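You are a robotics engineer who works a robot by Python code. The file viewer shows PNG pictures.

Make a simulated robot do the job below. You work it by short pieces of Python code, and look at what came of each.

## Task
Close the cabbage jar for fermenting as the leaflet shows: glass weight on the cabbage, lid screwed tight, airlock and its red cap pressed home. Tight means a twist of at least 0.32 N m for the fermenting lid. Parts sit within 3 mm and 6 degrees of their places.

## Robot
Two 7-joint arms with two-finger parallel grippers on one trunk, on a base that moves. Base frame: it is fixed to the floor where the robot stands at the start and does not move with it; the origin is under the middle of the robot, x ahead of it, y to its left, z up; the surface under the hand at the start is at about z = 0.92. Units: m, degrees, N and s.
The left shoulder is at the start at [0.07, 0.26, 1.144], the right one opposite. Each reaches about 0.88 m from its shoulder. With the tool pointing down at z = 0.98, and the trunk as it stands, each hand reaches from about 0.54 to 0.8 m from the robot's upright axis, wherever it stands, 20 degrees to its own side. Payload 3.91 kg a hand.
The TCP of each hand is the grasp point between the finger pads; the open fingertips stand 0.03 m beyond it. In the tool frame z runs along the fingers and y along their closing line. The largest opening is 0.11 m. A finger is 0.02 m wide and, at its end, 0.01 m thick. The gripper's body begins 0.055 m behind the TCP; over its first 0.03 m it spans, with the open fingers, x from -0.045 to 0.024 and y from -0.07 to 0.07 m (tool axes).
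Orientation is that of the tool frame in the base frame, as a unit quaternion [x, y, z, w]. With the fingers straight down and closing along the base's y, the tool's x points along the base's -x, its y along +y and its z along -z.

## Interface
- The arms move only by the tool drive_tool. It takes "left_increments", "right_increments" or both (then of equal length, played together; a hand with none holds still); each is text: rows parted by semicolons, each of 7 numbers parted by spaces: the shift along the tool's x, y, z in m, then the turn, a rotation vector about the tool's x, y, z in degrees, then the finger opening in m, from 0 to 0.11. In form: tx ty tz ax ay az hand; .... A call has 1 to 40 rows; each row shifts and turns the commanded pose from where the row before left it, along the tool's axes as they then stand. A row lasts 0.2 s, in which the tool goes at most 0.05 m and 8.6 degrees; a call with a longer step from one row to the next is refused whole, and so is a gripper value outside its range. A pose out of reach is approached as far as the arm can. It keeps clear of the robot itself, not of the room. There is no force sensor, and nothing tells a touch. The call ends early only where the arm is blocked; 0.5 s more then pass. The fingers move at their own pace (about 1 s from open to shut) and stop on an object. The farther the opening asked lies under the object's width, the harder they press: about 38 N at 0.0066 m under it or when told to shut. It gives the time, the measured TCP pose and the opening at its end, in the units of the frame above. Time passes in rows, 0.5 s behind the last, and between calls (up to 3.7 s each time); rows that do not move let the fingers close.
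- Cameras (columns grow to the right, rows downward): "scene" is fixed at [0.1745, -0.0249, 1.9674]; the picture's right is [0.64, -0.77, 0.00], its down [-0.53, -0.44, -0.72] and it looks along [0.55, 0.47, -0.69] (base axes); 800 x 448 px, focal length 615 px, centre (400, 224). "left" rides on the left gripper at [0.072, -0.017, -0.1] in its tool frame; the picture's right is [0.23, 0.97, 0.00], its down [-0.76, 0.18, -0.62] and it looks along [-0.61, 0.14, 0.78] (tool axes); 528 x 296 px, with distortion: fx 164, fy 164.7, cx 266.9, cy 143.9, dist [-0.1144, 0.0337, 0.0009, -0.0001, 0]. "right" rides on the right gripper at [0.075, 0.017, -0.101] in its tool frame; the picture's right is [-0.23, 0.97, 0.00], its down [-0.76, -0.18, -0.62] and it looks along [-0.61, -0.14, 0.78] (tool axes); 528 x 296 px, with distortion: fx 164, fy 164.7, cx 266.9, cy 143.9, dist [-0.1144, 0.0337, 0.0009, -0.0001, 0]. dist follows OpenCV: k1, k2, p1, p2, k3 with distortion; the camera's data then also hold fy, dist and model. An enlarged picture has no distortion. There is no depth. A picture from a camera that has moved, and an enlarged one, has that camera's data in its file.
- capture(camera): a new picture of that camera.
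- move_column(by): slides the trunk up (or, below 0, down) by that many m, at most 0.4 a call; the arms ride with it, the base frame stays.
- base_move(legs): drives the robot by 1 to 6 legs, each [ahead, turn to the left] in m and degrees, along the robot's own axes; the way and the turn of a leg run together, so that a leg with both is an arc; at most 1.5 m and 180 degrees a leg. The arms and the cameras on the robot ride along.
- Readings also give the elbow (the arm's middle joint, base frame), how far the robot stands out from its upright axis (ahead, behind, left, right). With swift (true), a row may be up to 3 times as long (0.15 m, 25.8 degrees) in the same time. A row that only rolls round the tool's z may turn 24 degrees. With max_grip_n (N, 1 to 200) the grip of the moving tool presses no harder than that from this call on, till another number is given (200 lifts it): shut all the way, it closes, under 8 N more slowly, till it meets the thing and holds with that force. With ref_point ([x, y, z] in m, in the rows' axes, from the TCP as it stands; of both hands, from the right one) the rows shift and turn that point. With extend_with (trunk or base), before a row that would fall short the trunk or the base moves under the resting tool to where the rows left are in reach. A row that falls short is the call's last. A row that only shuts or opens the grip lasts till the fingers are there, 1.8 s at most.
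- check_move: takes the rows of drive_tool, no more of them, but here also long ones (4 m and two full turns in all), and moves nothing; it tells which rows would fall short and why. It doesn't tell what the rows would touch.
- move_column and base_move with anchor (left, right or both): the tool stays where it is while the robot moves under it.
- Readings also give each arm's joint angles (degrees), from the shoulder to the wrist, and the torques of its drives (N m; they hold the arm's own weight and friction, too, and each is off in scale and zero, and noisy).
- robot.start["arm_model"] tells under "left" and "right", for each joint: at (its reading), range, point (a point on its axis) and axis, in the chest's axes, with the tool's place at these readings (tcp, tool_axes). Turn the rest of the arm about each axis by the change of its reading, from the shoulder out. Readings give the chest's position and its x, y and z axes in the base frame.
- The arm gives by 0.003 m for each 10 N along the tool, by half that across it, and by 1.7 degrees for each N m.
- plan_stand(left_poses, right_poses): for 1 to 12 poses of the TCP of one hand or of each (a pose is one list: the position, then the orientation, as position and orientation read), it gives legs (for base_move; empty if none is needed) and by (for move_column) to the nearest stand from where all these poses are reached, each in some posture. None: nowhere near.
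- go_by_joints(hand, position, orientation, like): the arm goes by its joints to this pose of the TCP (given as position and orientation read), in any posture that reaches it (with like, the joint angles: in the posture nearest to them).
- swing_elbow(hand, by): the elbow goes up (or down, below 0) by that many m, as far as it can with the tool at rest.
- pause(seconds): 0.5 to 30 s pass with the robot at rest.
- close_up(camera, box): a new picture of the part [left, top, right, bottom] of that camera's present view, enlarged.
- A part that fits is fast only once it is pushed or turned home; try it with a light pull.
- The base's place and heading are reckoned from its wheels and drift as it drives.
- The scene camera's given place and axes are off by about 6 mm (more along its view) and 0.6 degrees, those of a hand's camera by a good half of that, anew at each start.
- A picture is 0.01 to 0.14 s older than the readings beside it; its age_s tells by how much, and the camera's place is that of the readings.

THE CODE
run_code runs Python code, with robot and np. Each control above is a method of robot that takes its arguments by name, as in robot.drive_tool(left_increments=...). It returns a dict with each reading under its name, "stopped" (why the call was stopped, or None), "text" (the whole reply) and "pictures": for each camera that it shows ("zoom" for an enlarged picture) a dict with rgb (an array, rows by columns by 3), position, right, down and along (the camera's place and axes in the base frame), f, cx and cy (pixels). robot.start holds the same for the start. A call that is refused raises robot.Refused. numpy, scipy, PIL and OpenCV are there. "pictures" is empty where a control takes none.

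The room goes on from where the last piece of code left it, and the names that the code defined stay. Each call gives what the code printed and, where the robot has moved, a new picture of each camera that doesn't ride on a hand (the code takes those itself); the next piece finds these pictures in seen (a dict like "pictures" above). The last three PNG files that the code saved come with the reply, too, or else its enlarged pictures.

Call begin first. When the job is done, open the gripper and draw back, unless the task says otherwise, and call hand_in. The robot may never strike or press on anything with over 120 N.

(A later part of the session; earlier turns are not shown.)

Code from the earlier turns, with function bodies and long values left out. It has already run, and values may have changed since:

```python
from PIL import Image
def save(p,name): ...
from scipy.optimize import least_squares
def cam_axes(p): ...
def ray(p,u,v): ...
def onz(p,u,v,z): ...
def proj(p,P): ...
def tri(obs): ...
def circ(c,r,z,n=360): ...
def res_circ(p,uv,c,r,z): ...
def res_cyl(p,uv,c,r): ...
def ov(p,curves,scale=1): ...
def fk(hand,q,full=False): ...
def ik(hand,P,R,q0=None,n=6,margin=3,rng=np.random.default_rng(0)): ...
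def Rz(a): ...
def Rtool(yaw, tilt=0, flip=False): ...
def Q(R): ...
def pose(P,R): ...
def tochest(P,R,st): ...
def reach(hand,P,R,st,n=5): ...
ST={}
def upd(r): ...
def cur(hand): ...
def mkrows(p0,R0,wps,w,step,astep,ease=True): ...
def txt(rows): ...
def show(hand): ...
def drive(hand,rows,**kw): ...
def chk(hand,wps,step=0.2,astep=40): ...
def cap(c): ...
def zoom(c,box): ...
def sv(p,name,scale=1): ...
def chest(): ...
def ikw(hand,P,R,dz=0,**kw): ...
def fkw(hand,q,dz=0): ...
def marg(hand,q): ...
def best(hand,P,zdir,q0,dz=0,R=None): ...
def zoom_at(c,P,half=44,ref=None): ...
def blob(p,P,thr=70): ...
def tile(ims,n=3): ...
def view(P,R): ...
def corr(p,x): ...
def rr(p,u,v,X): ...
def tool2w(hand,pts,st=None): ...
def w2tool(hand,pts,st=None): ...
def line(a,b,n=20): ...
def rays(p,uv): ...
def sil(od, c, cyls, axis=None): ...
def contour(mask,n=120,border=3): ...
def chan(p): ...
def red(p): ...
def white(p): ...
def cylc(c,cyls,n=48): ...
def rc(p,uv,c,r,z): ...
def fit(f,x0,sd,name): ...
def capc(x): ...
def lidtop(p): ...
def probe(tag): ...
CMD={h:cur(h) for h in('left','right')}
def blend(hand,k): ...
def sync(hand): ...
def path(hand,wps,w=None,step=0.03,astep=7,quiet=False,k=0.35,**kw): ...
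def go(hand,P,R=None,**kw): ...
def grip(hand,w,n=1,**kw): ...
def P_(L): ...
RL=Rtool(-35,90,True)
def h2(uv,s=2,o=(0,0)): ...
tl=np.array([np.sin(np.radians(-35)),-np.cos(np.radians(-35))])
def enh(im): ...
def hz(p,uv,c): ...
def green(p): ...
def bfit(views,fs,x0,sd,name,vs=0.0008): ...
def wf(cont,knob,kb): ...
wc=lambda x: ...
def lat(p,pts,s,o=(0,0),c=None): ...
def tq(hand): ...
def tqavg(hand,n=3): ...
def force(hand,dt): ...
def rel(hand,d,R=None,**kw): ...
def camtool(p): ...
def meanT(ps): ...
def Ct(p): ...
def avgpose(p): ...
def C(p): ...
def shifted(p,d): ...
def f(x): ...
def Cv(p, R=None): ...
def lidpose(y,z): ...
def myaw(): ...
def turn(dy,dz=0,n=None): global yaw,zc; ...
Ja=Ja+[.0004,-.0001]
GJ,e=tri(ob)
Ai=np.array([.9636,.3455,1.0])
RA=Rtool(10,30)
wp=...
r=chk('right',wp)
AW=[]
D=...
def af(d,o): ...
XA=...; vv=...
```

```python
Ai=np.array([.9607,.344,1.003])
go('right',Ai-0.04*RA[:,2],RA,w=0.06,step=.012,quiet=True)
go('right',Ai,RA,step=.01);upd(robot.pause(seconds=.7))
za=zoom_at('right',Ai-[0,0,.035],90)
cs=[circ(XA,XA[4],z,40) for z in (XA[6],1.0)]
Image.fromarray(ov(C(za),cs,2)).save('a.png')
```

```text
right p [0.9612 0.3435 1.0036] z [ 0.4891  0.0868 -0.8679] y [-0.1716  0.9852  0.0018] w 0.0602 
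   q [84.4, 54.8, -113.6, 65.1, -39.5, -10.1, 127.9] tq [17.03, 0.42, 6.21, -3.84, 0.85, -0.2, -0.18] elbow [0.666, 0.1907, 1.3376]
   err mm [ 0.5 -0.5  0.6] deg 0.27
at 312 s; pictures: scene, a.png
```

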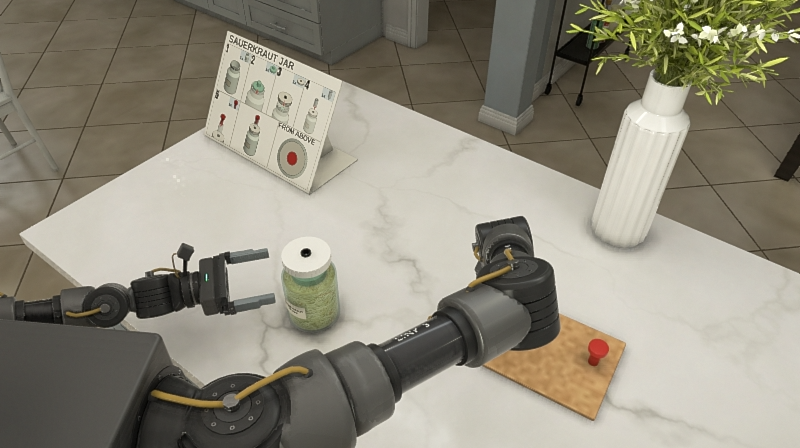

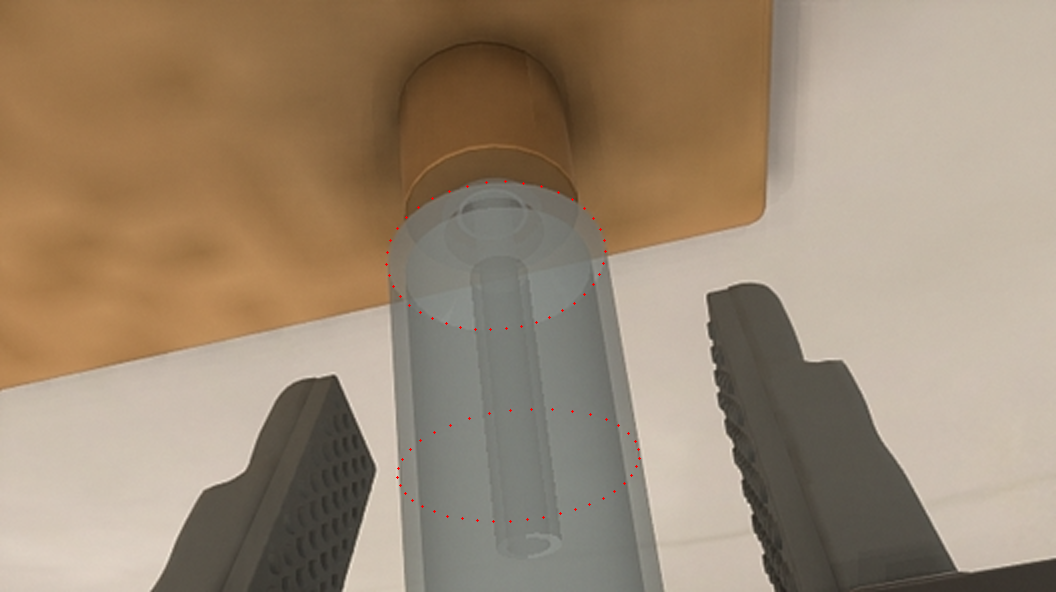

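```python
def airfit(p,sides,bot,tube,R=None,s=2,o=(0,0)):
    q=Cv(p,R);sides=h2(sides,s,o);bot=h2(bot,s,o);tube=h2(tube,s,o)
    def f(x):
        c=x[:2];return np.r_[res_cyl(q,sides,c,.0171),res_circ(q,bot,c,.0171,x[2]),rr(q,*tube,np.r_[c,x[2]+.0474])]*1000
    r=least_squares(f,[0,0,-.04],x_scale=.001);print('axis-tcp, body bottom (mm)',r.x*1000,np.round(r.fun,2));return r.x
x=airfit(za,[(389,290),(404,590),(608,260),(664,590)],[(497,181),(430,199),(565,197)],(528,543),RA)
ly=x[:2]@RA[:2,1];print('lateral',ly)
if abs(ly)>0.0006: rel('right',ly*RA[:,1],quiet=True);upd(robot.pause(seconds=.5))
t0=tqavg('right',2)
grip('right',0.0,max_grip_n=22);upd(robot.pause(seconds=.5));print(force('right',tqavg('right',2)-t0))
for i in range(4):
    rel('right',[0,0,.004 if i<2 else .012],quiet=True,step=.004);print(cur('right')[0],force('right',tqavg('right',2)-t0))
rel('right',[0,0,.025],step=.008);upd(robot.pause(seconds=.5))
zh=zoom_at('right',cur('right')[0]-[0,0,.035],90)
zs=zoom_at('scene',[.9607,.344,.95],50)
tile([ov(zh,[],2),ov(zs,[],1)],1).save('a.png')
```

```text
axis-tcp, body bottom (mm) [ -1.3728  -0.2396 -39.328 ] [-0.13 -0.06 -0.07  0.17  0.16  0.17 -0.36 -0.02 -0.02 -0.04]
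lateral 2.4603502720848683e-06
right width 0.0334
[-0.2     0.5988 -1.133 ]
[0.9604 0.3447 1.006 ] [ 0.2073  0.3585 -0.4294]
[0.9609 0.3444 1.0107] [-0.028   0.0403  0.4431]
[0.9624 0.3437 1.0218] [-0.7443  0.1994  0.8622]
[0.961  0.3437 1.0347] [-0.2471  0.262   0.7385]
right p [0.9619 0.3445 1.0606] z [ 0.4908  0.0878 -0.8668] y [-0.1682  0.9857  0.0046] w 0.0334 
   q [92.4, 57.3, -113.7, 70.1, -46.5, -10.5, 128.8] tq [17.57, -1.26, 7.01, -4.46, 0.75, -0.07, -0.15] elbow [0.6639, 0.1756, 1.3707]
   err mm [1.025 0.675 0.39 ] deg 0.35
at 323 s; pictures: scene, a.png
```

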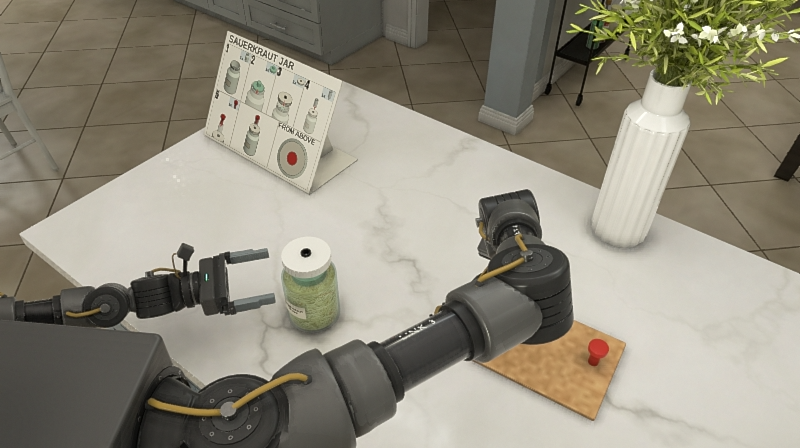

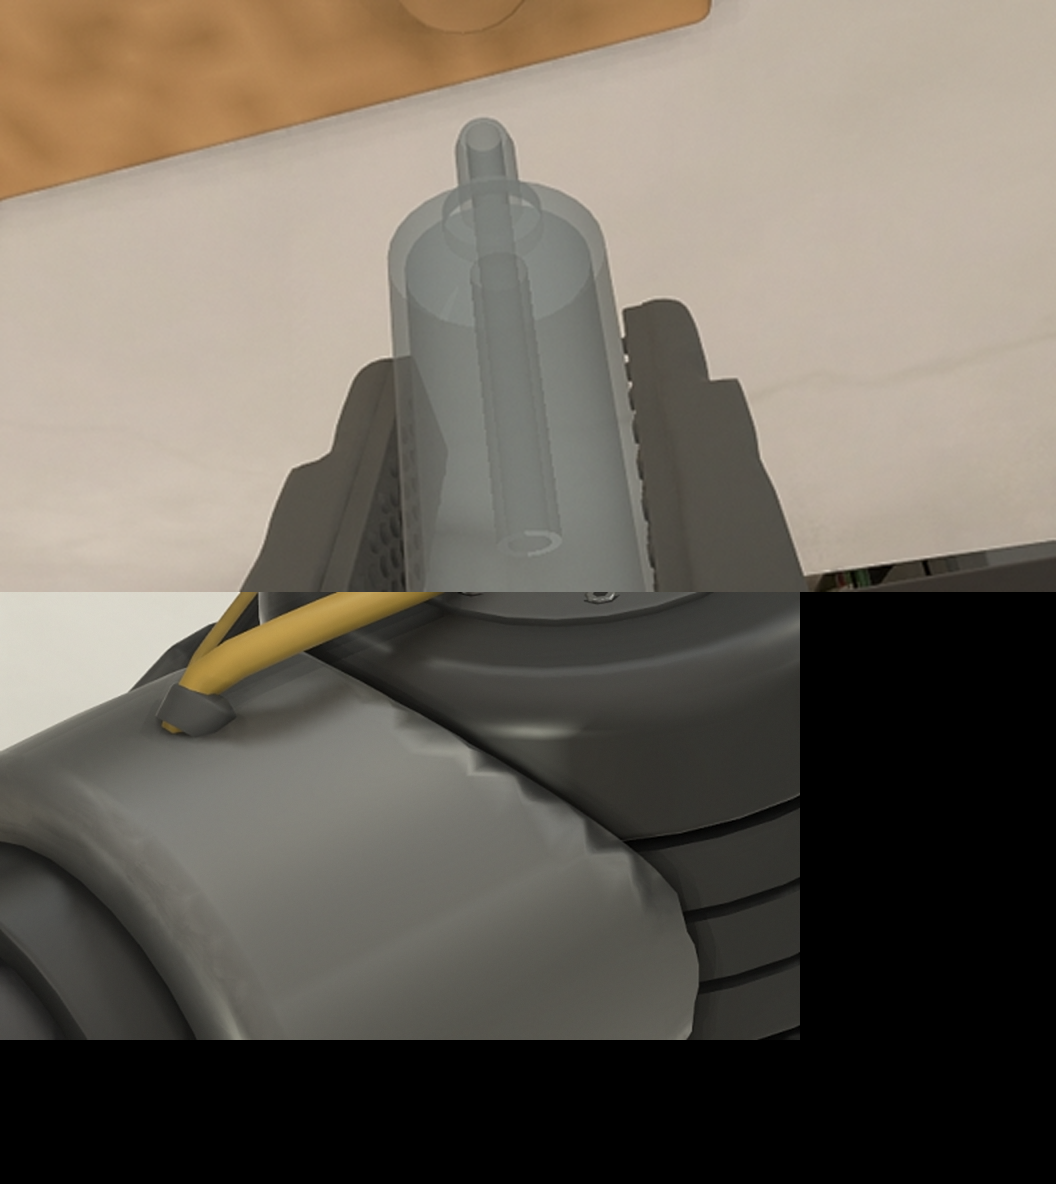

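```python
RB=Rtool(55,30);hd=np.array([np.cos(np.radians(55)),np.sin(np.radians(55))])
PA=GJ[:2]+0.0014*hd
wp=[(np.array([.92,.38,1.13]),Rtool(15,30)),(np.array([.80,.50,1.23]),Rtool(35,30)),(np.array([*PA,1.22]),RB)]
r=chk('right',wp)
if 'short' not in r['text']:
    path('right',wp,step=.03,quiet=True)
    go('right',[*PA,1.188],RB,step=.008);upd(robot.pause(seconds=.7))
    za=zoom_at('left',[*GJ[:2],1.128],44);zb=zoom_at('right',[*GJ[:2],1.118],44)
    tile([ov(za,[],2.5),ov(zb,[],2.5)],1).save('a.png')
```

```text
every row is in reach
right p [0.6871 0.6446 1.1873] z [ 0.2921  0.4102 -0.864 ] y [-0.8166  0.5772 -0.0021] w 0.0334 
   q [106.9, 35.0, -105.0, 112.0, -63.4, -14.4, 145.6] tq [18.8, -2.1, 8.66, -3.77, 0.6, -0.31, -0.15] elbow [0.6724, 0.3125, 1.4578]
   err mm [ 0.2705 -0.2189 -0.7   ] deg 0.37
at 329 s; pictures: scene, a.png
```

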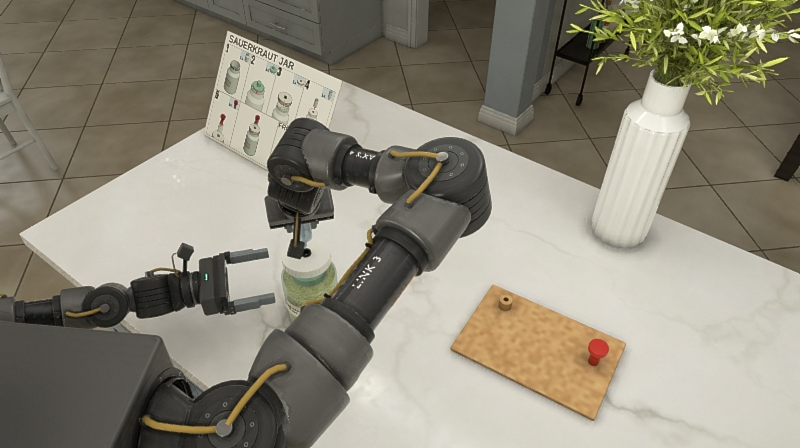

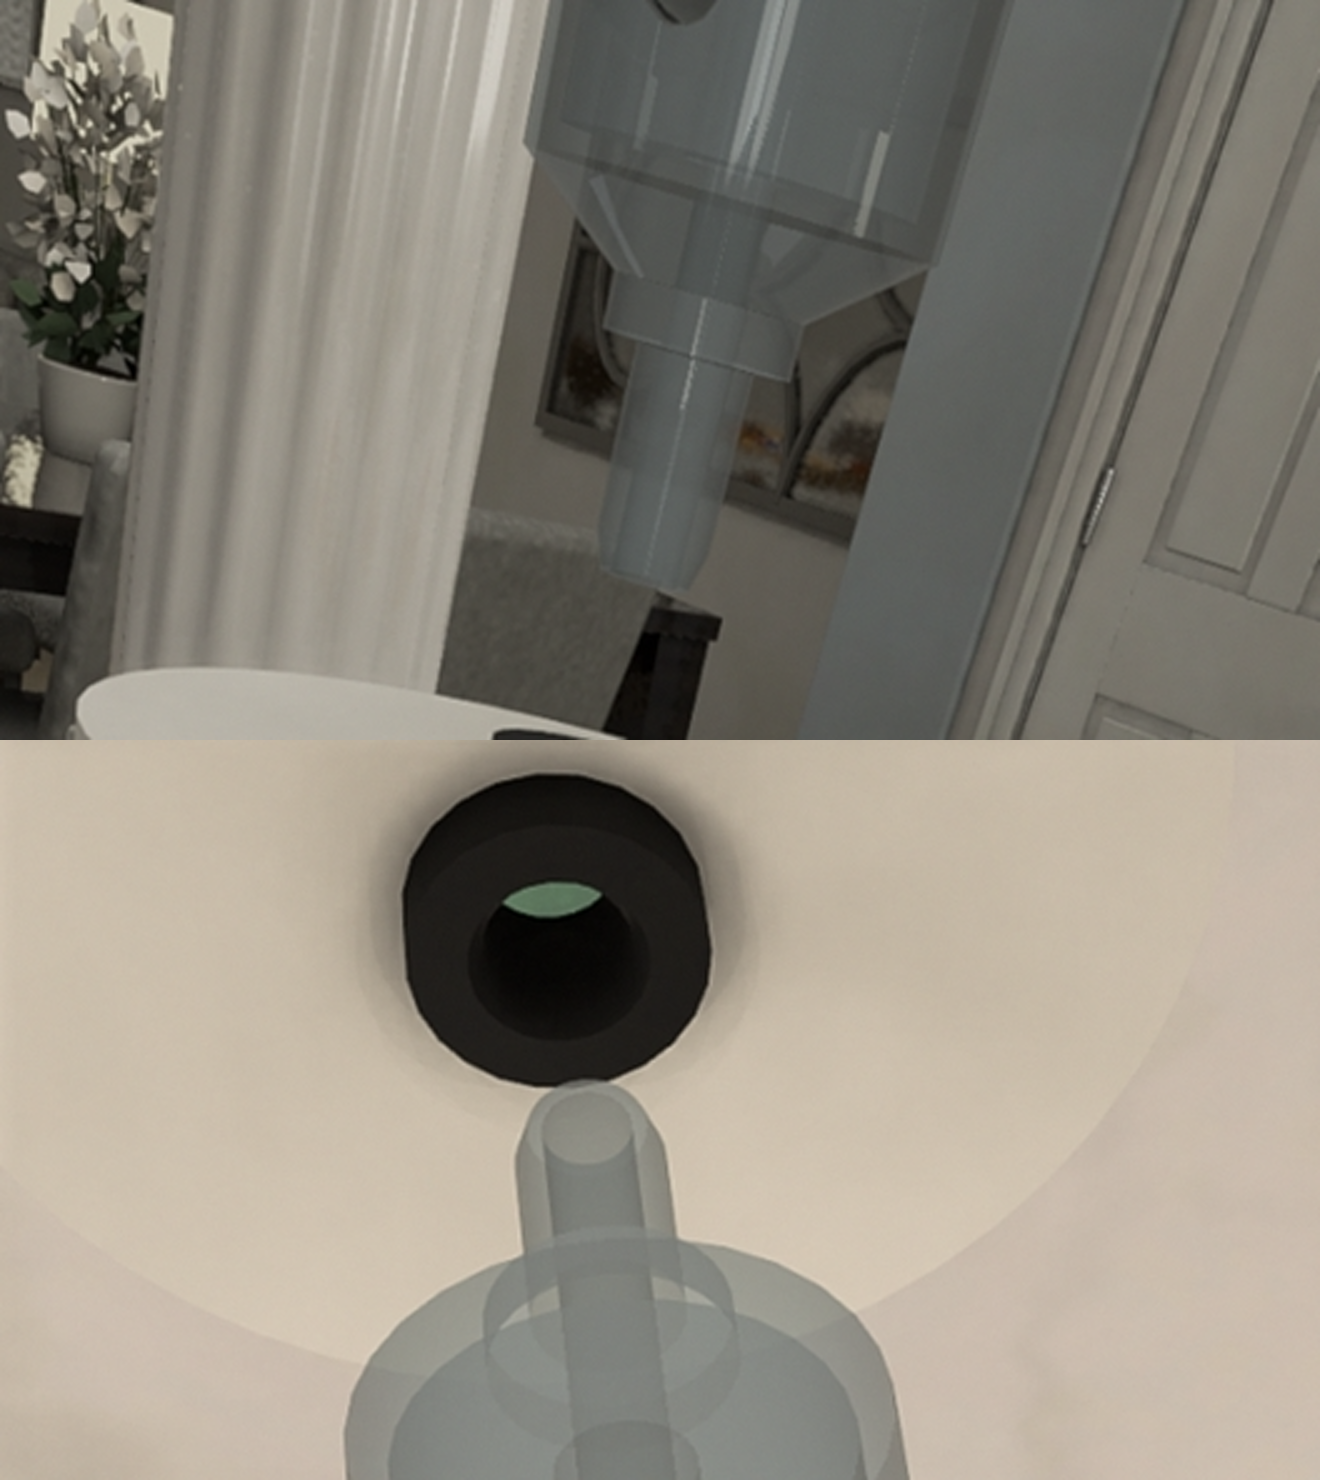

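```python
refL=za['full']
a=lat(za,[(646,580),(606,327),(789,381),(525,147),(931,268),(598,530),(710,560),(634,343),(752,375)],2.5,c=GJ);print(a)
zg=zoom_at('left',[*GJ[:2],1.114],44,refL);b=blob(zg,GJ,45);print(b,hz(zg,b[1],GJ))
print('right cam',lat(zb,[(588,1127),(559,961),(610,1325),(403,920),(711,945)],2.5,(0,740),c=GJ))
tile([ov(zg,[],2.5)],1).save('a.png')
```

```text
[[ 0.0004  1.1215]
 [-0.0072  1.1375]
 [ 0.0081  1.1373]
 [-0.016   1.147 ]
 [ 0.0167  1.1466]
 [-0.0045  1.1241]
 [ 0.0053  1.1241]
 [-0.0048  1.137 ]
 [ 0.0051  1.1371]]
(np.float64(35.88453365953777), array([260.6744, 239.3048]), 3200.0) (np.float64(0.0002307012554589031), np.float64(1.1045273114153709))
right cam [[ 0.0005  1.1229]
 [ 0.0012  1.1079]
 [ 0.0004  1.1394]
 [ 0.0116  1.1042]
 [-0.0092  1.1085]]
at 329 s; pictures: a.png
```

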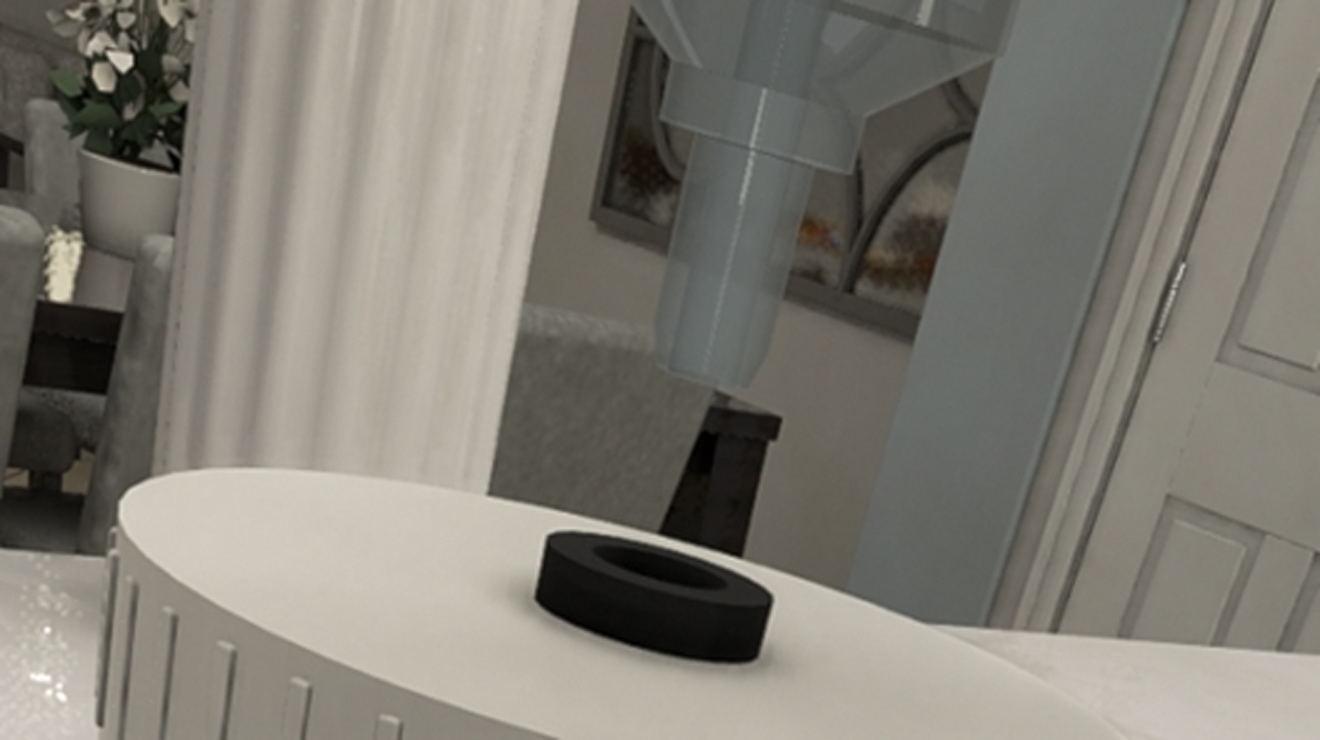

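```python
u35=np.array([np.cos(np.radians(-35)),np.sin(np.radians(-35)),0]);tl3=np.r_[tl,0]
rel('right',0.0007*u35+[0,0,-0.012],step=.004);upd(robot.pause(seconds=.7))
za=zoom_at('left',[*GJ[:2],1.114],44,refL);zb=zoom_at('right',[*GJ[:2],1.11],44)
tile([ov(za,[],2.5),ov(zb,[],2.5)],1).save('a.png')
```

```text
right p [0.687  0.6446 1.175 ] z [ 0.2905  0.4095 -0.8648] y [-0.8167  0.577  -0.0012] w 0.0334 
   q [105.4, 35.1, -105.3, 111.6, -62.6, -15.7, 144.8] tq [18.68, -1.53, 7.82, -3.7, 0.62, -0.34, -0.1] elbow [0.6724, 0.3164, 1.4514]
   err mm [-0.4976  0.2592 -0.755 ] deg 0.16
at 331 s; pictures: scene, a.png
```

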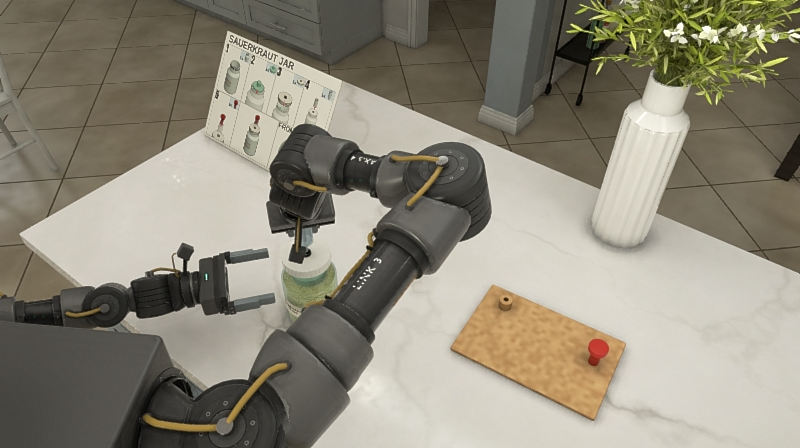

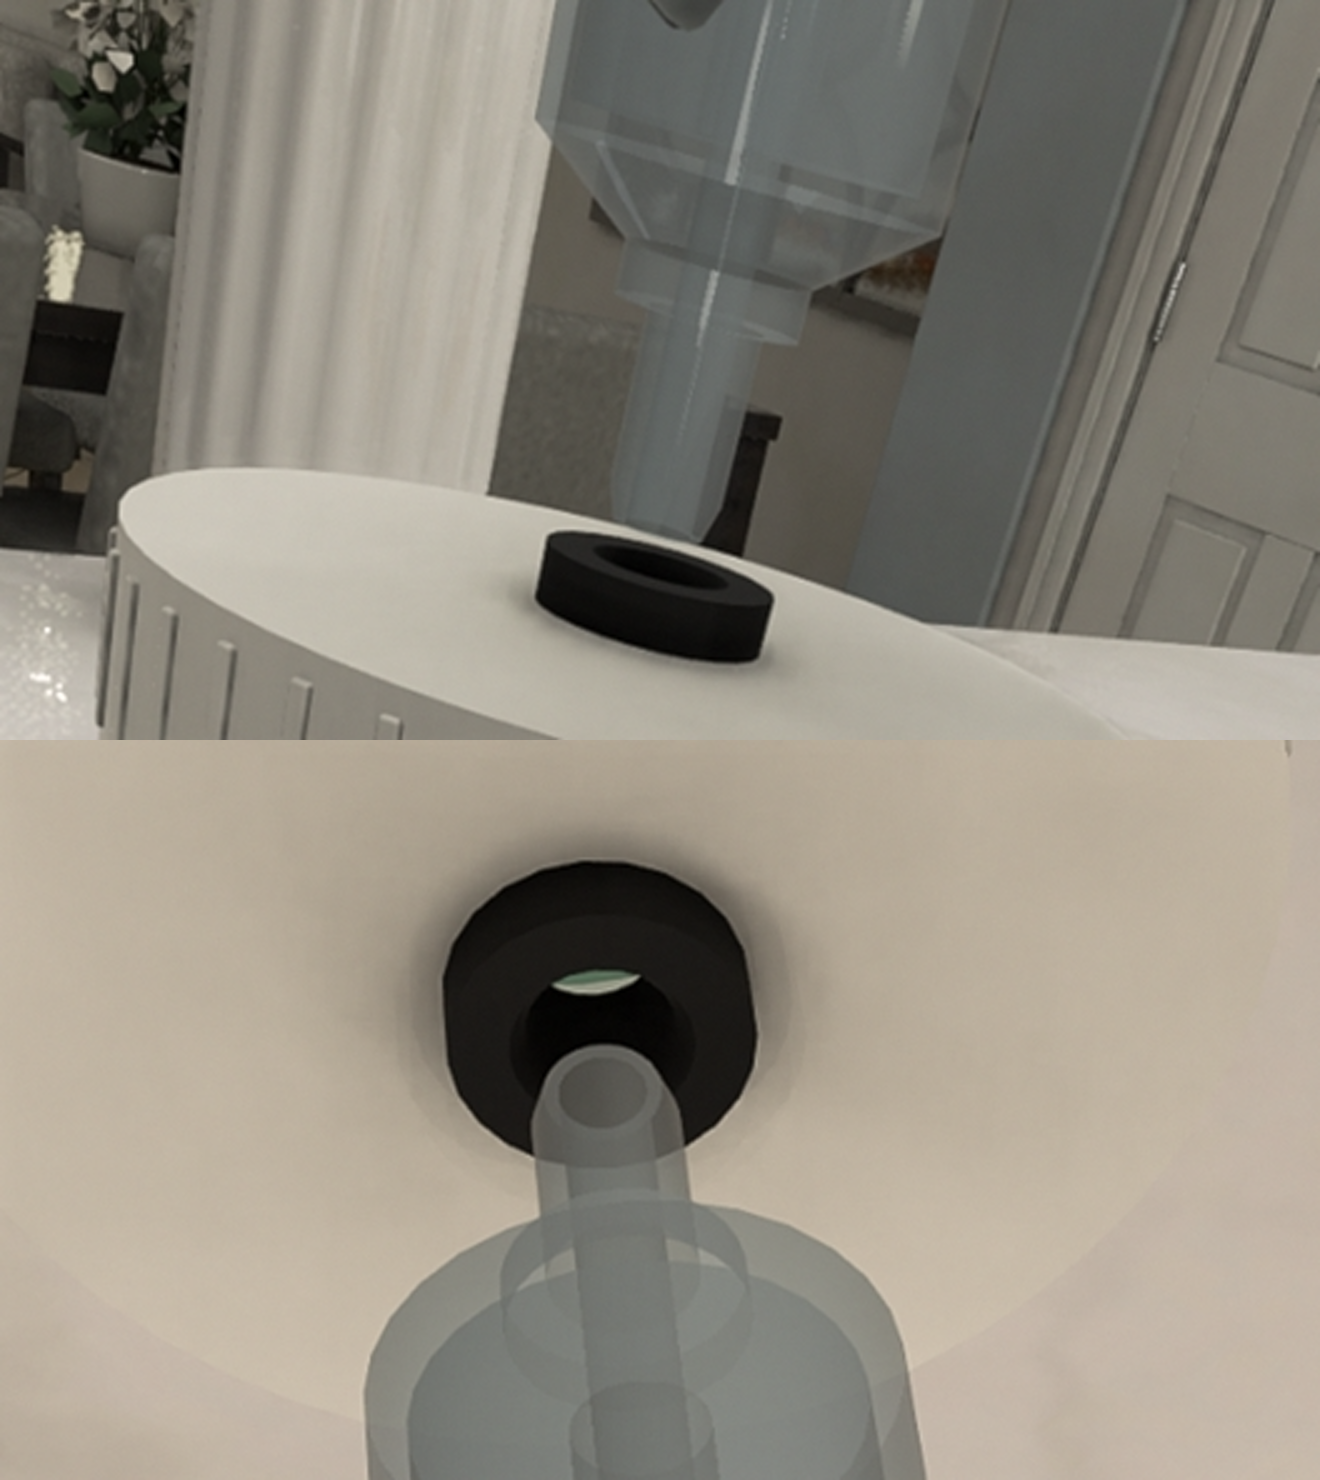

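```python
rel('right',0.0003*tl3,quiet=True);t0=tqavg('right',3)
for i in range(12):
    rel('right',[0,0,-.002],quiet=True);F=force('right',tqavg('right',2)-t0);print('%.4f'%CMD['right'][0][2],cur('right')[0],np.round(F,1))
    if F[2]<-9 or np.hypot(*F[:2])>7:break
za=zoom_at('left',[*GJ[:2],1.114],44,refL);zb=zoom_at('right',[*GJ[:2],1.115],44)
tile([ov(za,[],2.5),ov(zb,[],2.5)],1).save('a.png')
```

```text
1.1738 [0.6863 0.6443 1.1734] [-0.  -0.   0.2]
1.1718 [0.6874 0.643  1.1719] [ 0.2  0.5 -0.8]
1.1698 [0.6863 0.6448 1.1694] [-0.1 -0.3  0.2]
1.1678 [0.6865 0.6446 1.1682] [ 0.8  0.5 -0.2]
1.1658 [0.6865 0.6446 1.1656] [ 1.1 -0.8 -0.3]
1.1638 [0.687  0.6442 1.1631] [ 0.5 -0.6  0.3]
1.1618 [0.6874 0.6447 1.1615] [ 0.2 -0.7  0.5]
1.1598 [0.6864 0.6451 1.1587] [ 0.2 -0.2  0.3]
1.1578 [0.6865 0.6446 1.1587] [ 0.7  0.1 -0.1]
1.1558 [0.6865 0.644  1.157 ] [-0.1 -0.5  0.3]
1.1538 [0.6863 0.644  1.157 ] [-1.2 -1.8 -3.6]
1.1518 [0.6863 0.6439 1.1569] [-0.7 -1.3 -7. ]
at 345 s; pictures: scene, a.png
```

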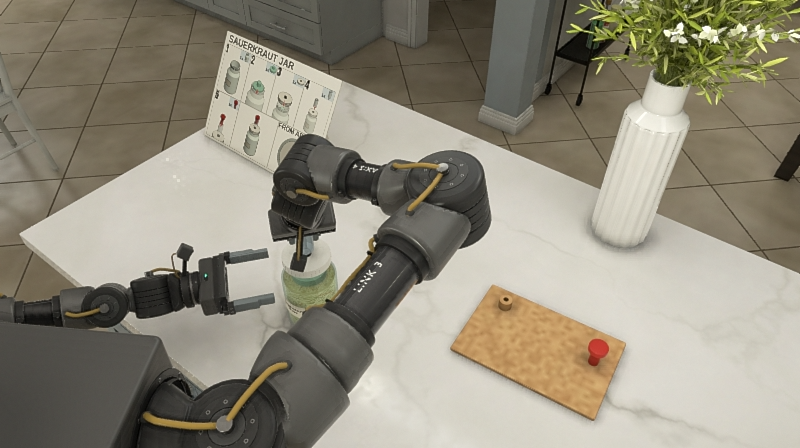

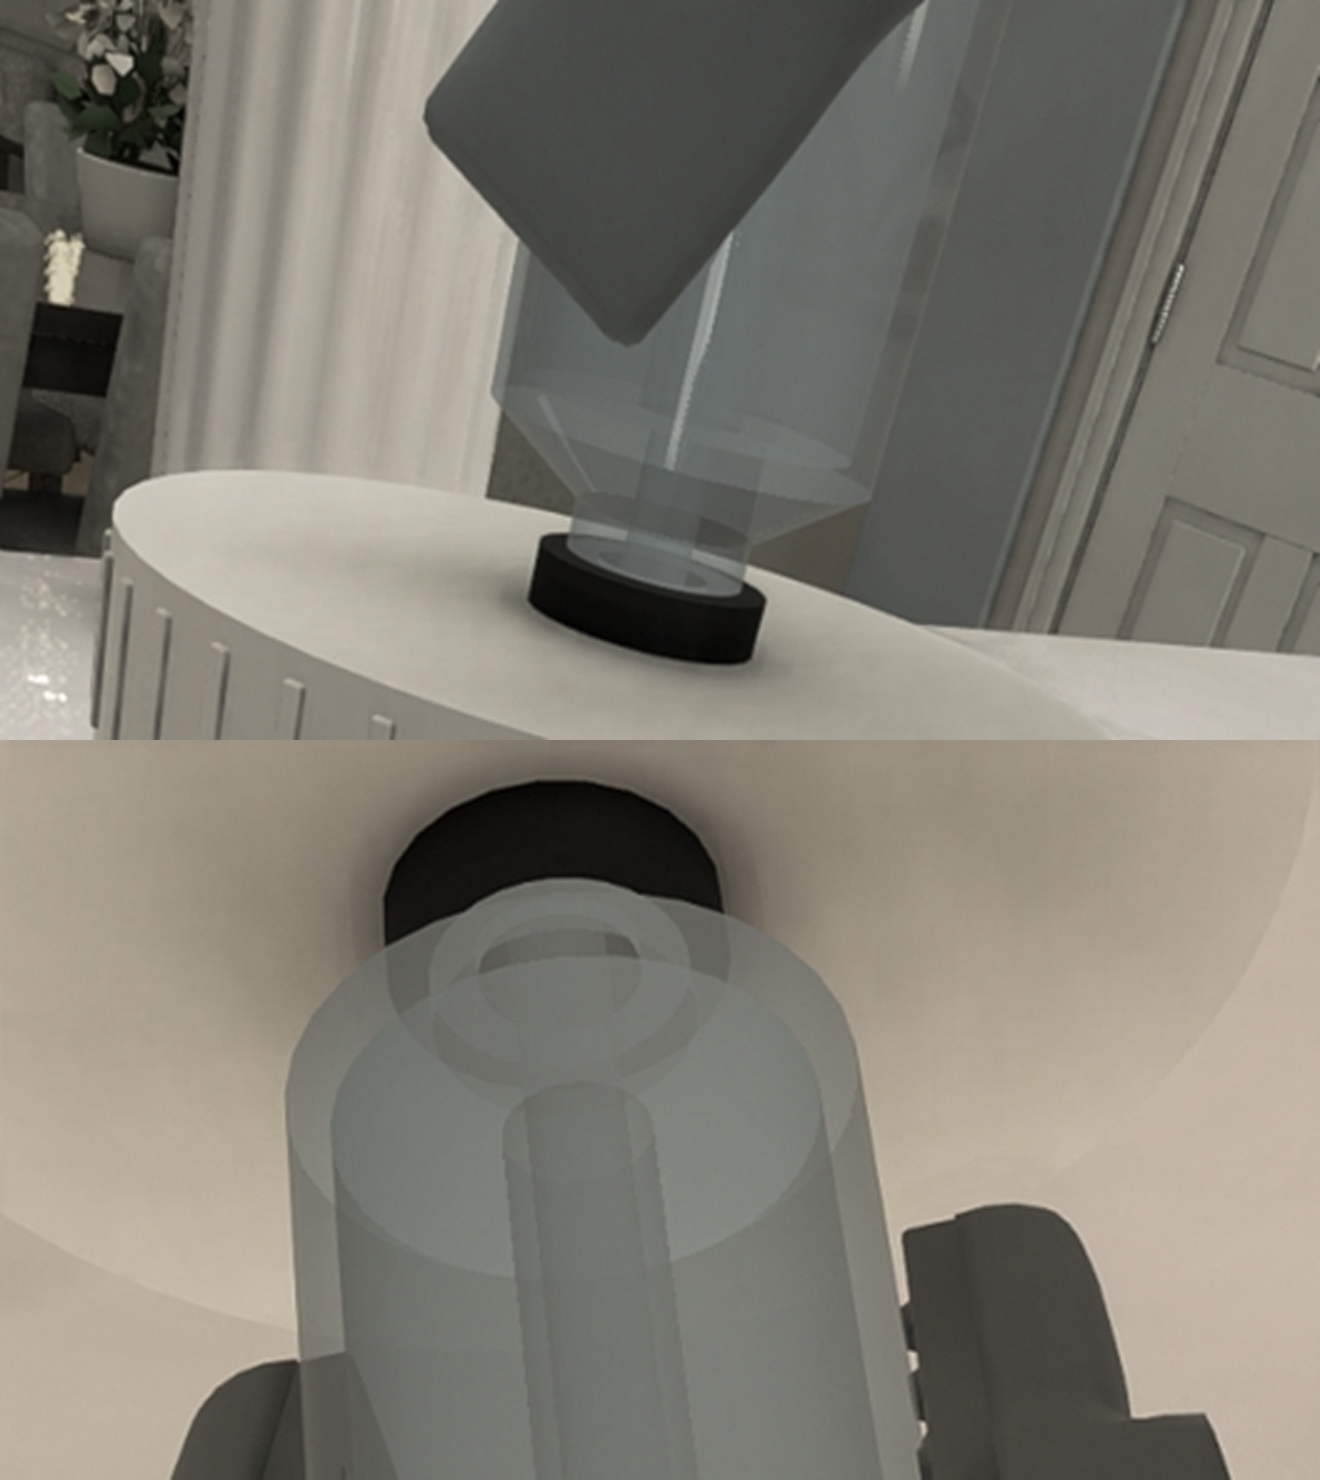

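```python
grip('right',0.0,max_grip_n=32)
for i in range(4):
    rel('right',[0,0,-.002],quiet=True);F=force('right',tqavg('right',2)-t0);print('%.4f'%CMD['right'][0][2],cur('right')[0],np.round(F,1),ST['right_gripper_width'])
    if F[2]<-21 or np.hypot(*F[:2])>8:break
z1=zoom_at('left',[*GJ[:2],1.114],44,refL)
go('right',[*CMD['right'][0][:2],1.156],quiet=True,k=0,step=.003);F=force('right',tqavg('right',2)-t0);print('%.4f'%CMD['right'][0][2],cur('right')[0],np.round(F,1))
z2=zoom_at('left',[*GJ[:2],1.114],44,refL)
for i in range(3):
    rel('right',[0,0,.001],quiet=True);F=force('right',tqavg('right',3)-t0);print('%.4f'%CMD['right'][0][2],cur('right')[0],np.round(F,1))
    if F[2]>3.5:break
z3=zoom_at('left',[*GJ[:2],1.114],44,refL)
tile([ov(p,[],3)[300:860,400:1250] for p in (za,z1,z2,z3)],2).save('a.png')
```

```text
right width 0.0335
1.1498 [0.6863 0.6439 1.1569] [ -0.8  -1.  -10.4] 0.0335
1.1478 [0.6863 0.6439 1.1569] [ -1.1  -0.5 -14.2] 0.0335
1.1458 [0.6862 0.6439 1.1569] [ -2.2  -0.7 -17.1] 0.0335
1.1438 [0.6862 0.6438 1.1568] [ -3.8  -1.  -21.1] 0.0335
1.1560 [0.6864 0.644  1.1569] [-2.1 -2.5  1.3]
1.1570 [0.6864 0.644  1.1569] [-1.8 -2.5  3.1]
1.1580 [0.6864 0.644  1.1569] [-0.1 -1.4  5.2]
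at 354 s; pictures: scene, a.png
```

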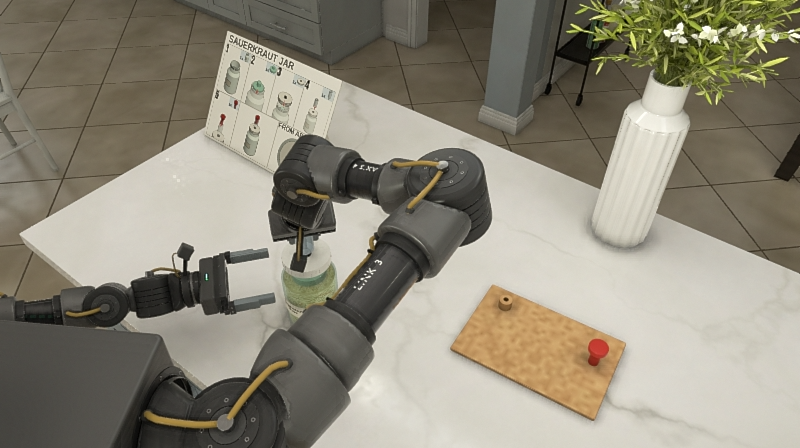

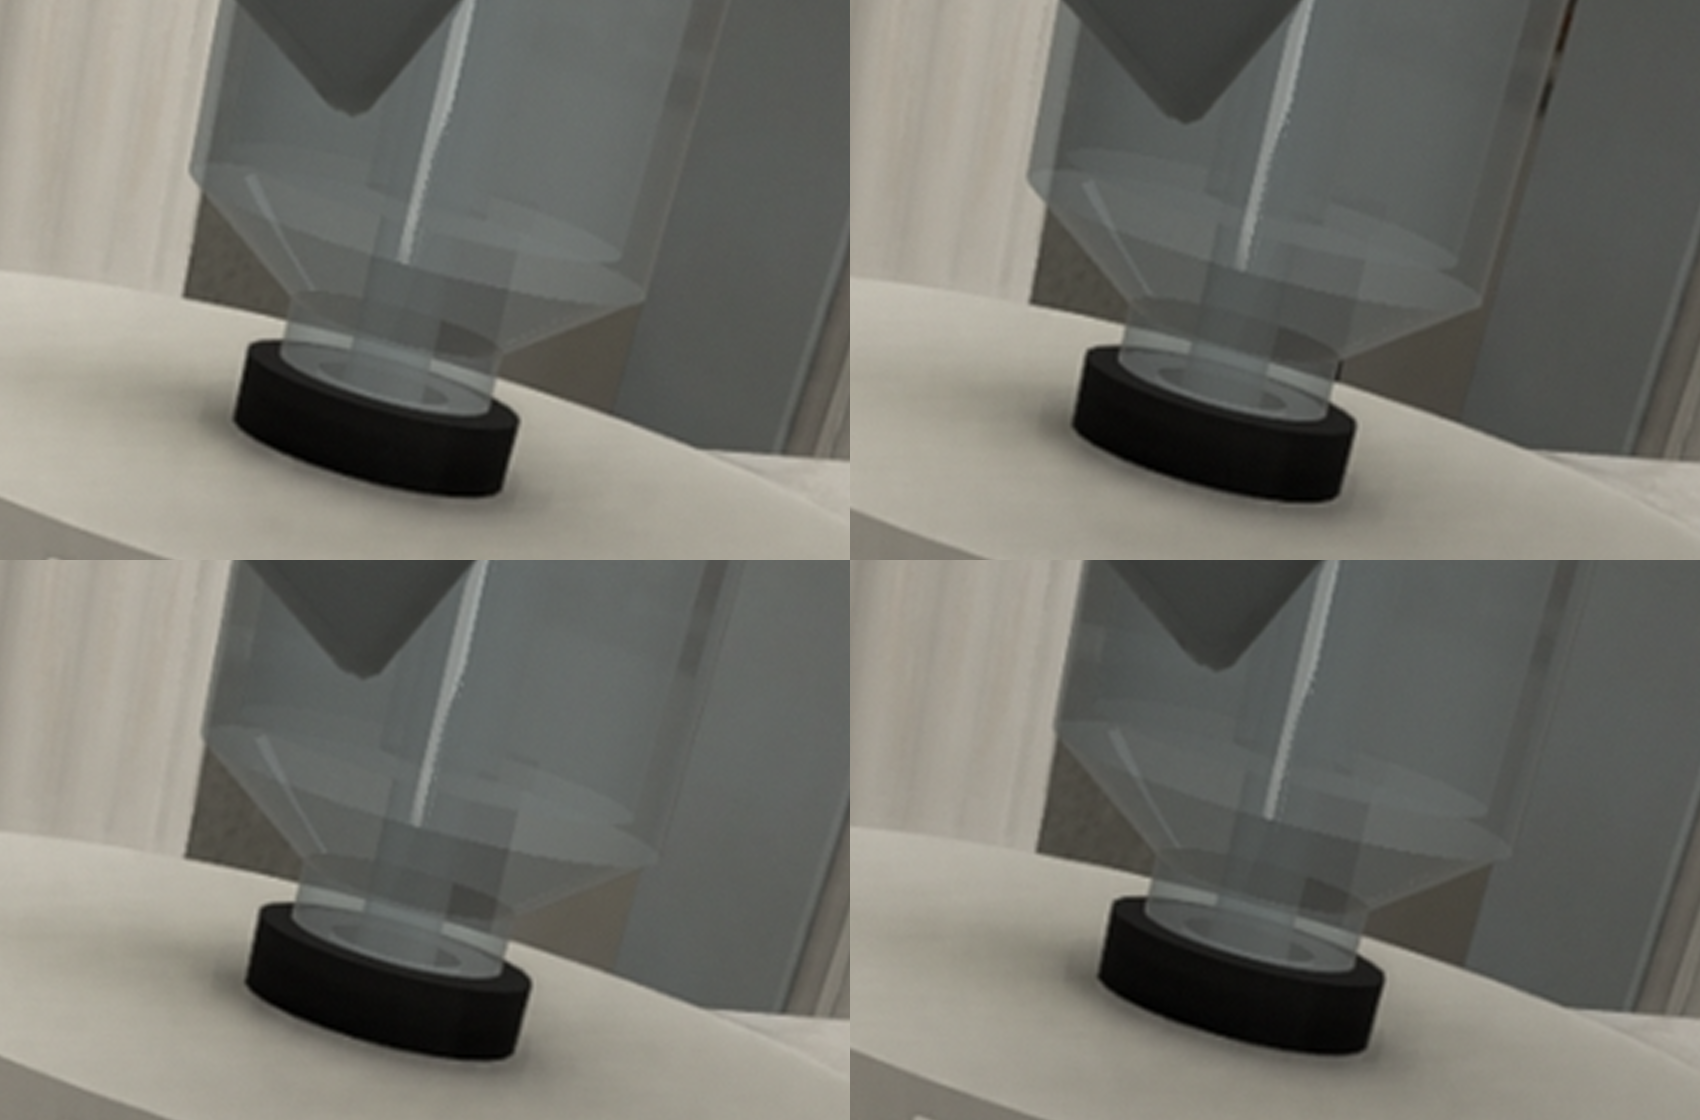

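```python
rel('right',[0,0,.0015],quiet=True);F=force('right',tqavg('right',3)-t0);print('%.4f'%CMD['right'][0][2],cur('right')[0],np.round(F,1))
z3=zoom_at('left',[*GJ[:2],1.114],44,refL)
go('right',[*CMD['right'][0][:2],1.152],quiet=True,k=0,step=.003);F=force('right',tqavg('right',2)-t0);print('%.4f'%CMD['right'][0][2],cur('right')[0],np.round(F,1))
go('right',[*CMD['right'][0][:2],1.156],quiet=True,k=0,step=.003);F=force('right',tqavg('right',2)-t0);print('%.4f'%CMD['right'][0][2],cur('right')[0],np.round(F,1))
grip('right',0.07,2)
rel('right',-0.075*RB[:,2]+[0,0,.01],step=.015);upd(robot.pause(seconds=.5))
z4=zoom_at('left',[*GJ[:2],1.114],44,refL)
AJ=[zoom_at('right',[*GJ[:2],1.15],80)]
tile([ov(z3,[],3)[300:860,400:1250],ov(z4,[],3)[300:860,400:1250],ov(AJ[0],[],1.6),ov(cap('left'),[],1.6)],2).save('a.png')
```

```text
1.1595 [0.687  0.6442 1.157 ] [ 0.8 -0.8  8.5]
1.1520 [0.6864 0.6439 1.1568] [ 1.5 -0.3 -4.8]
1.1560 [0.6865 0.644  1.1569] [ 0.3 -0.7  1.2]
right width 0.0701
right p [0.6657 0.6138 1.2321] z [ 0.2879  0.4099 -0.8655] y [-0.8166  0.5772  0.0017] w 0.0701 
   q [113.4, 38.6, -103.3, 120.0, -67.6, -9.9, 151.4] tq [16.32, -2.97, 7.1, -4.65, 0.42, -0.16, -0.13] elbow [0.6636, 0.2841, 1.4883]
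   err mm [-0.1164  0.4232  1.1481] deg 0.21
at 361 s; pictures: scene, a.png
```

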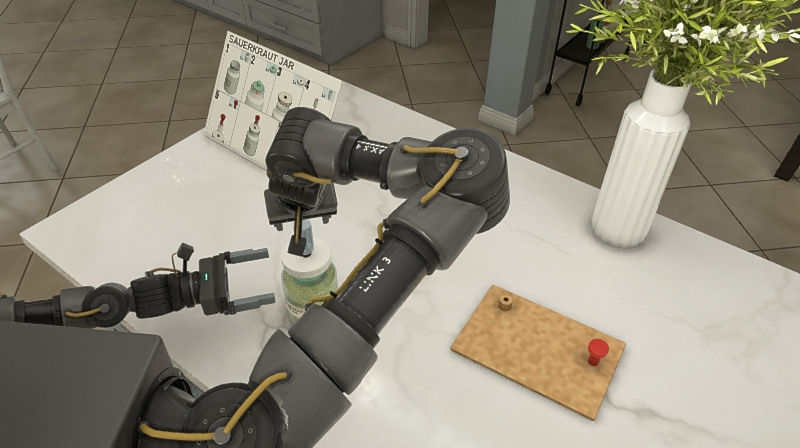

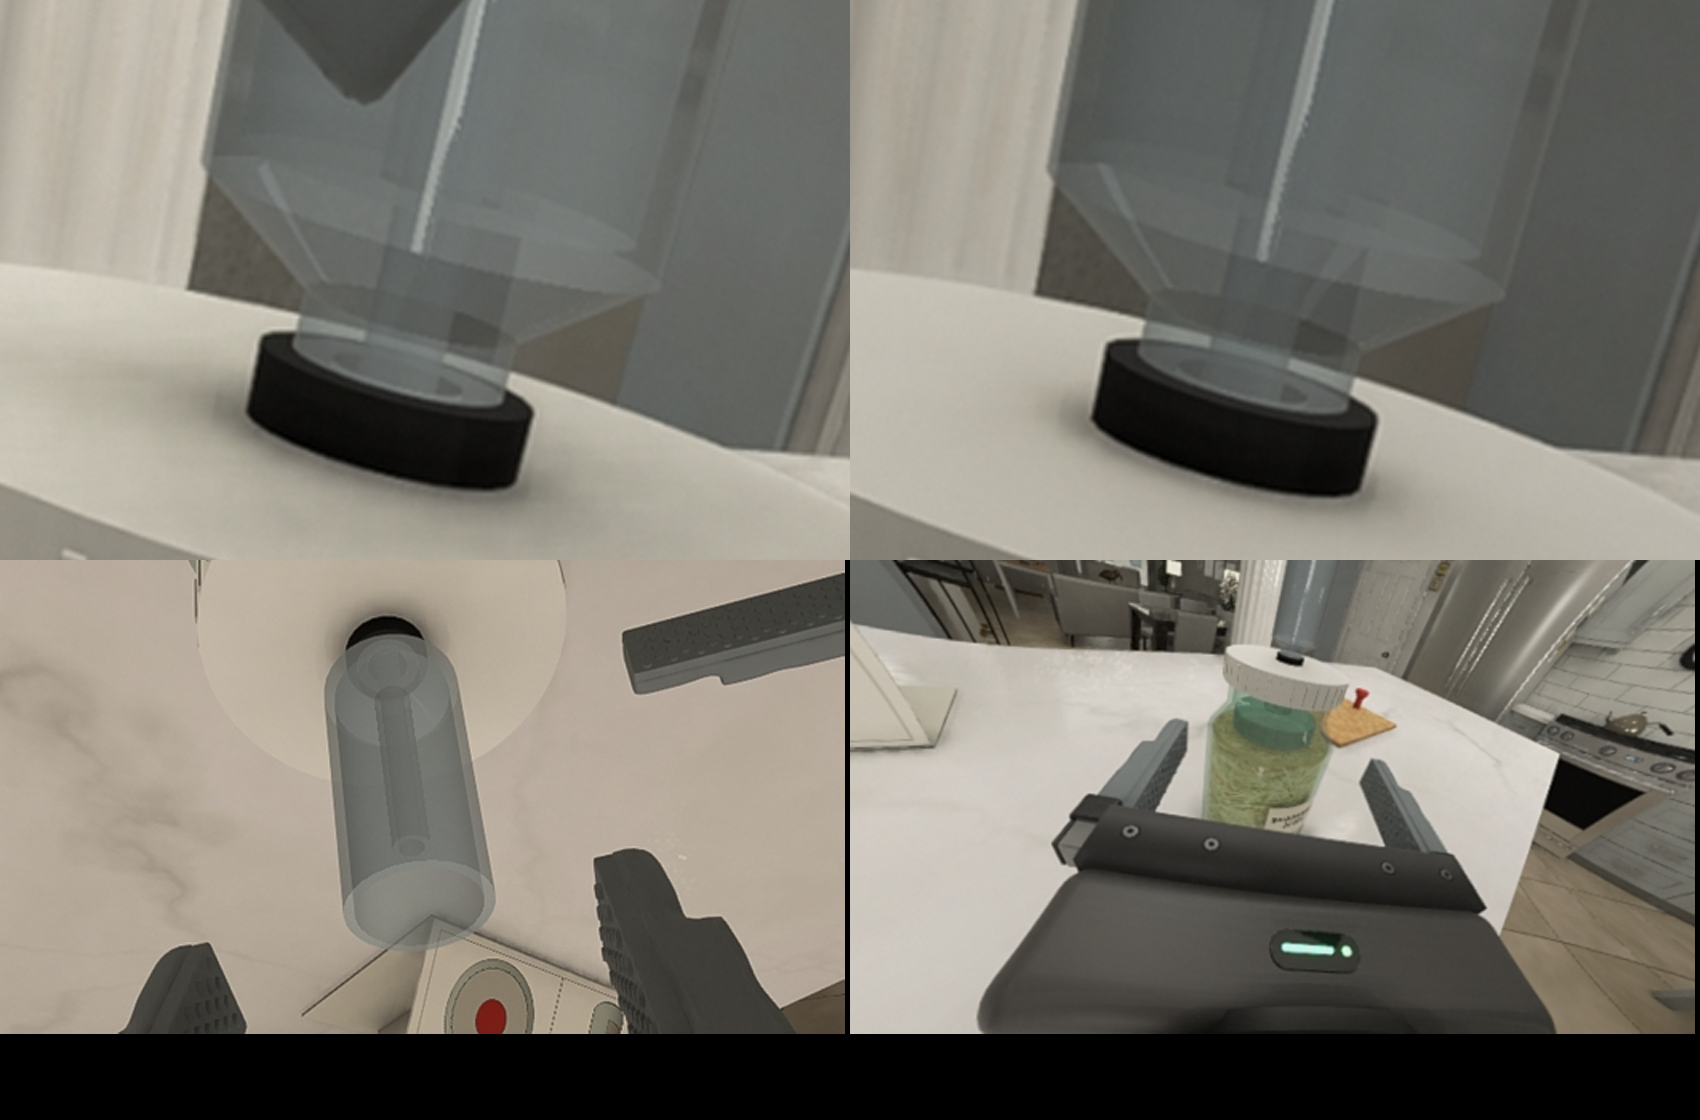

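```python
go('left',np.r_[Ja,1.135]-0.10*RL[:,2],RL,step=.02,quiet=True)
Cp=np.array([.959,.133,.977]);RC=Rtool(-10,30)
wp=[(np.array([.67,.59,1.26]),RB),(np.array([.78,.42,1.20]),Rtool(30,30)),(np.array([.88,.20,1.10]),Rtool(15,30)),(Cp-0.09*Rtool(15,30)[:,2],Rtool(15,30))]
r=chk('right',wp);CW=[]
if 'short' not in r['text']:
    path('right',wp,w=0.07,step=.03,astep=8);upd(robot.pause(seconds=.5));CW.append(zoom_at('right',Cp-[0,0,.02],62))
    go('right',Cp-0.09*Rtool(-35,30)[:,2],Rtool(-35,30),quiet=True);upd(robot.pause(seconds=.5));CW.append(zoom_at('right',Cp-[0,0,.02],62))
    go('right',Cp-0.065*RC[:,2],RC);upd(robot.pause(seconds=.5));CW.append(zoom_at('right',Cp-[0,0,.02],66))
    od=[contour(red(p),80) for p in CW]
    def capc(x): return [(x[2],x[4]-x[3],x[4],.001),(x[5],x[6],x[4],.0008),(x[7],x[4]-x[8],x[4],.0005)]
    XCp,vv=bfit(CW,[(lambda p,x,c=c:sil(rays(p,c),x,capc(x))) for c in od],[.959,.133,.018,.012,.984,.0098,.931,.0138,.02],[.003,.003,.001,.002,.003,.001,.002,.0005,.002],'cap',vs=.0006)
    tile([ov(C(p),cylc(XCp,capc(XCp),30),1.6) for p in vv],2).save('a.png')
```

```text
every row is in reach
right p [0.9167 0.1216 1.0545] z [ 0.481   0.1339 -0.8664] y [-0.2616  0.9652  0.0039] w 0.0701 
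   q [93.5, 83.7, -115.0, 73.9, -40.1, 0.1, 102.7] tq [9.47, -1.16, 7.39, -3.42, 0.89, 0.0, -0.07] elbow [0.5764, 0.0262, 1.3629]
   err mm [ 1.1667  0.2469 -0.4423] deg 0.28
right p [0.9264 0.1387 1.0326] z [ 0.4948 -0.0862 -0.8647] y [ 0.1678  0.9858 -0.0023] w 0.0701 
   q [90.9, 76.3, -116.4, 74.0, -43.6, -13.9, 132.5] tq [11.8, -1.18, 7.01, -4.16, 0.76, -0.14, -0.16] elbow [0.6084, 0.0649, 1.3619]
   err mm [-0.5937  0.0564 -0.6917] deg 0.39
cap [0.9559 0.1342 0.0179 0.0129 0.9844 0.0096 0.9321 0.0137 0.0192] cost 39.9 
 off mm [[-0.4, -0.1, -0.4], [0.3, 0.0, -0.1], [0.1, 0.0, 0.4]]
at 373 s; pictures: scene, a.png
```

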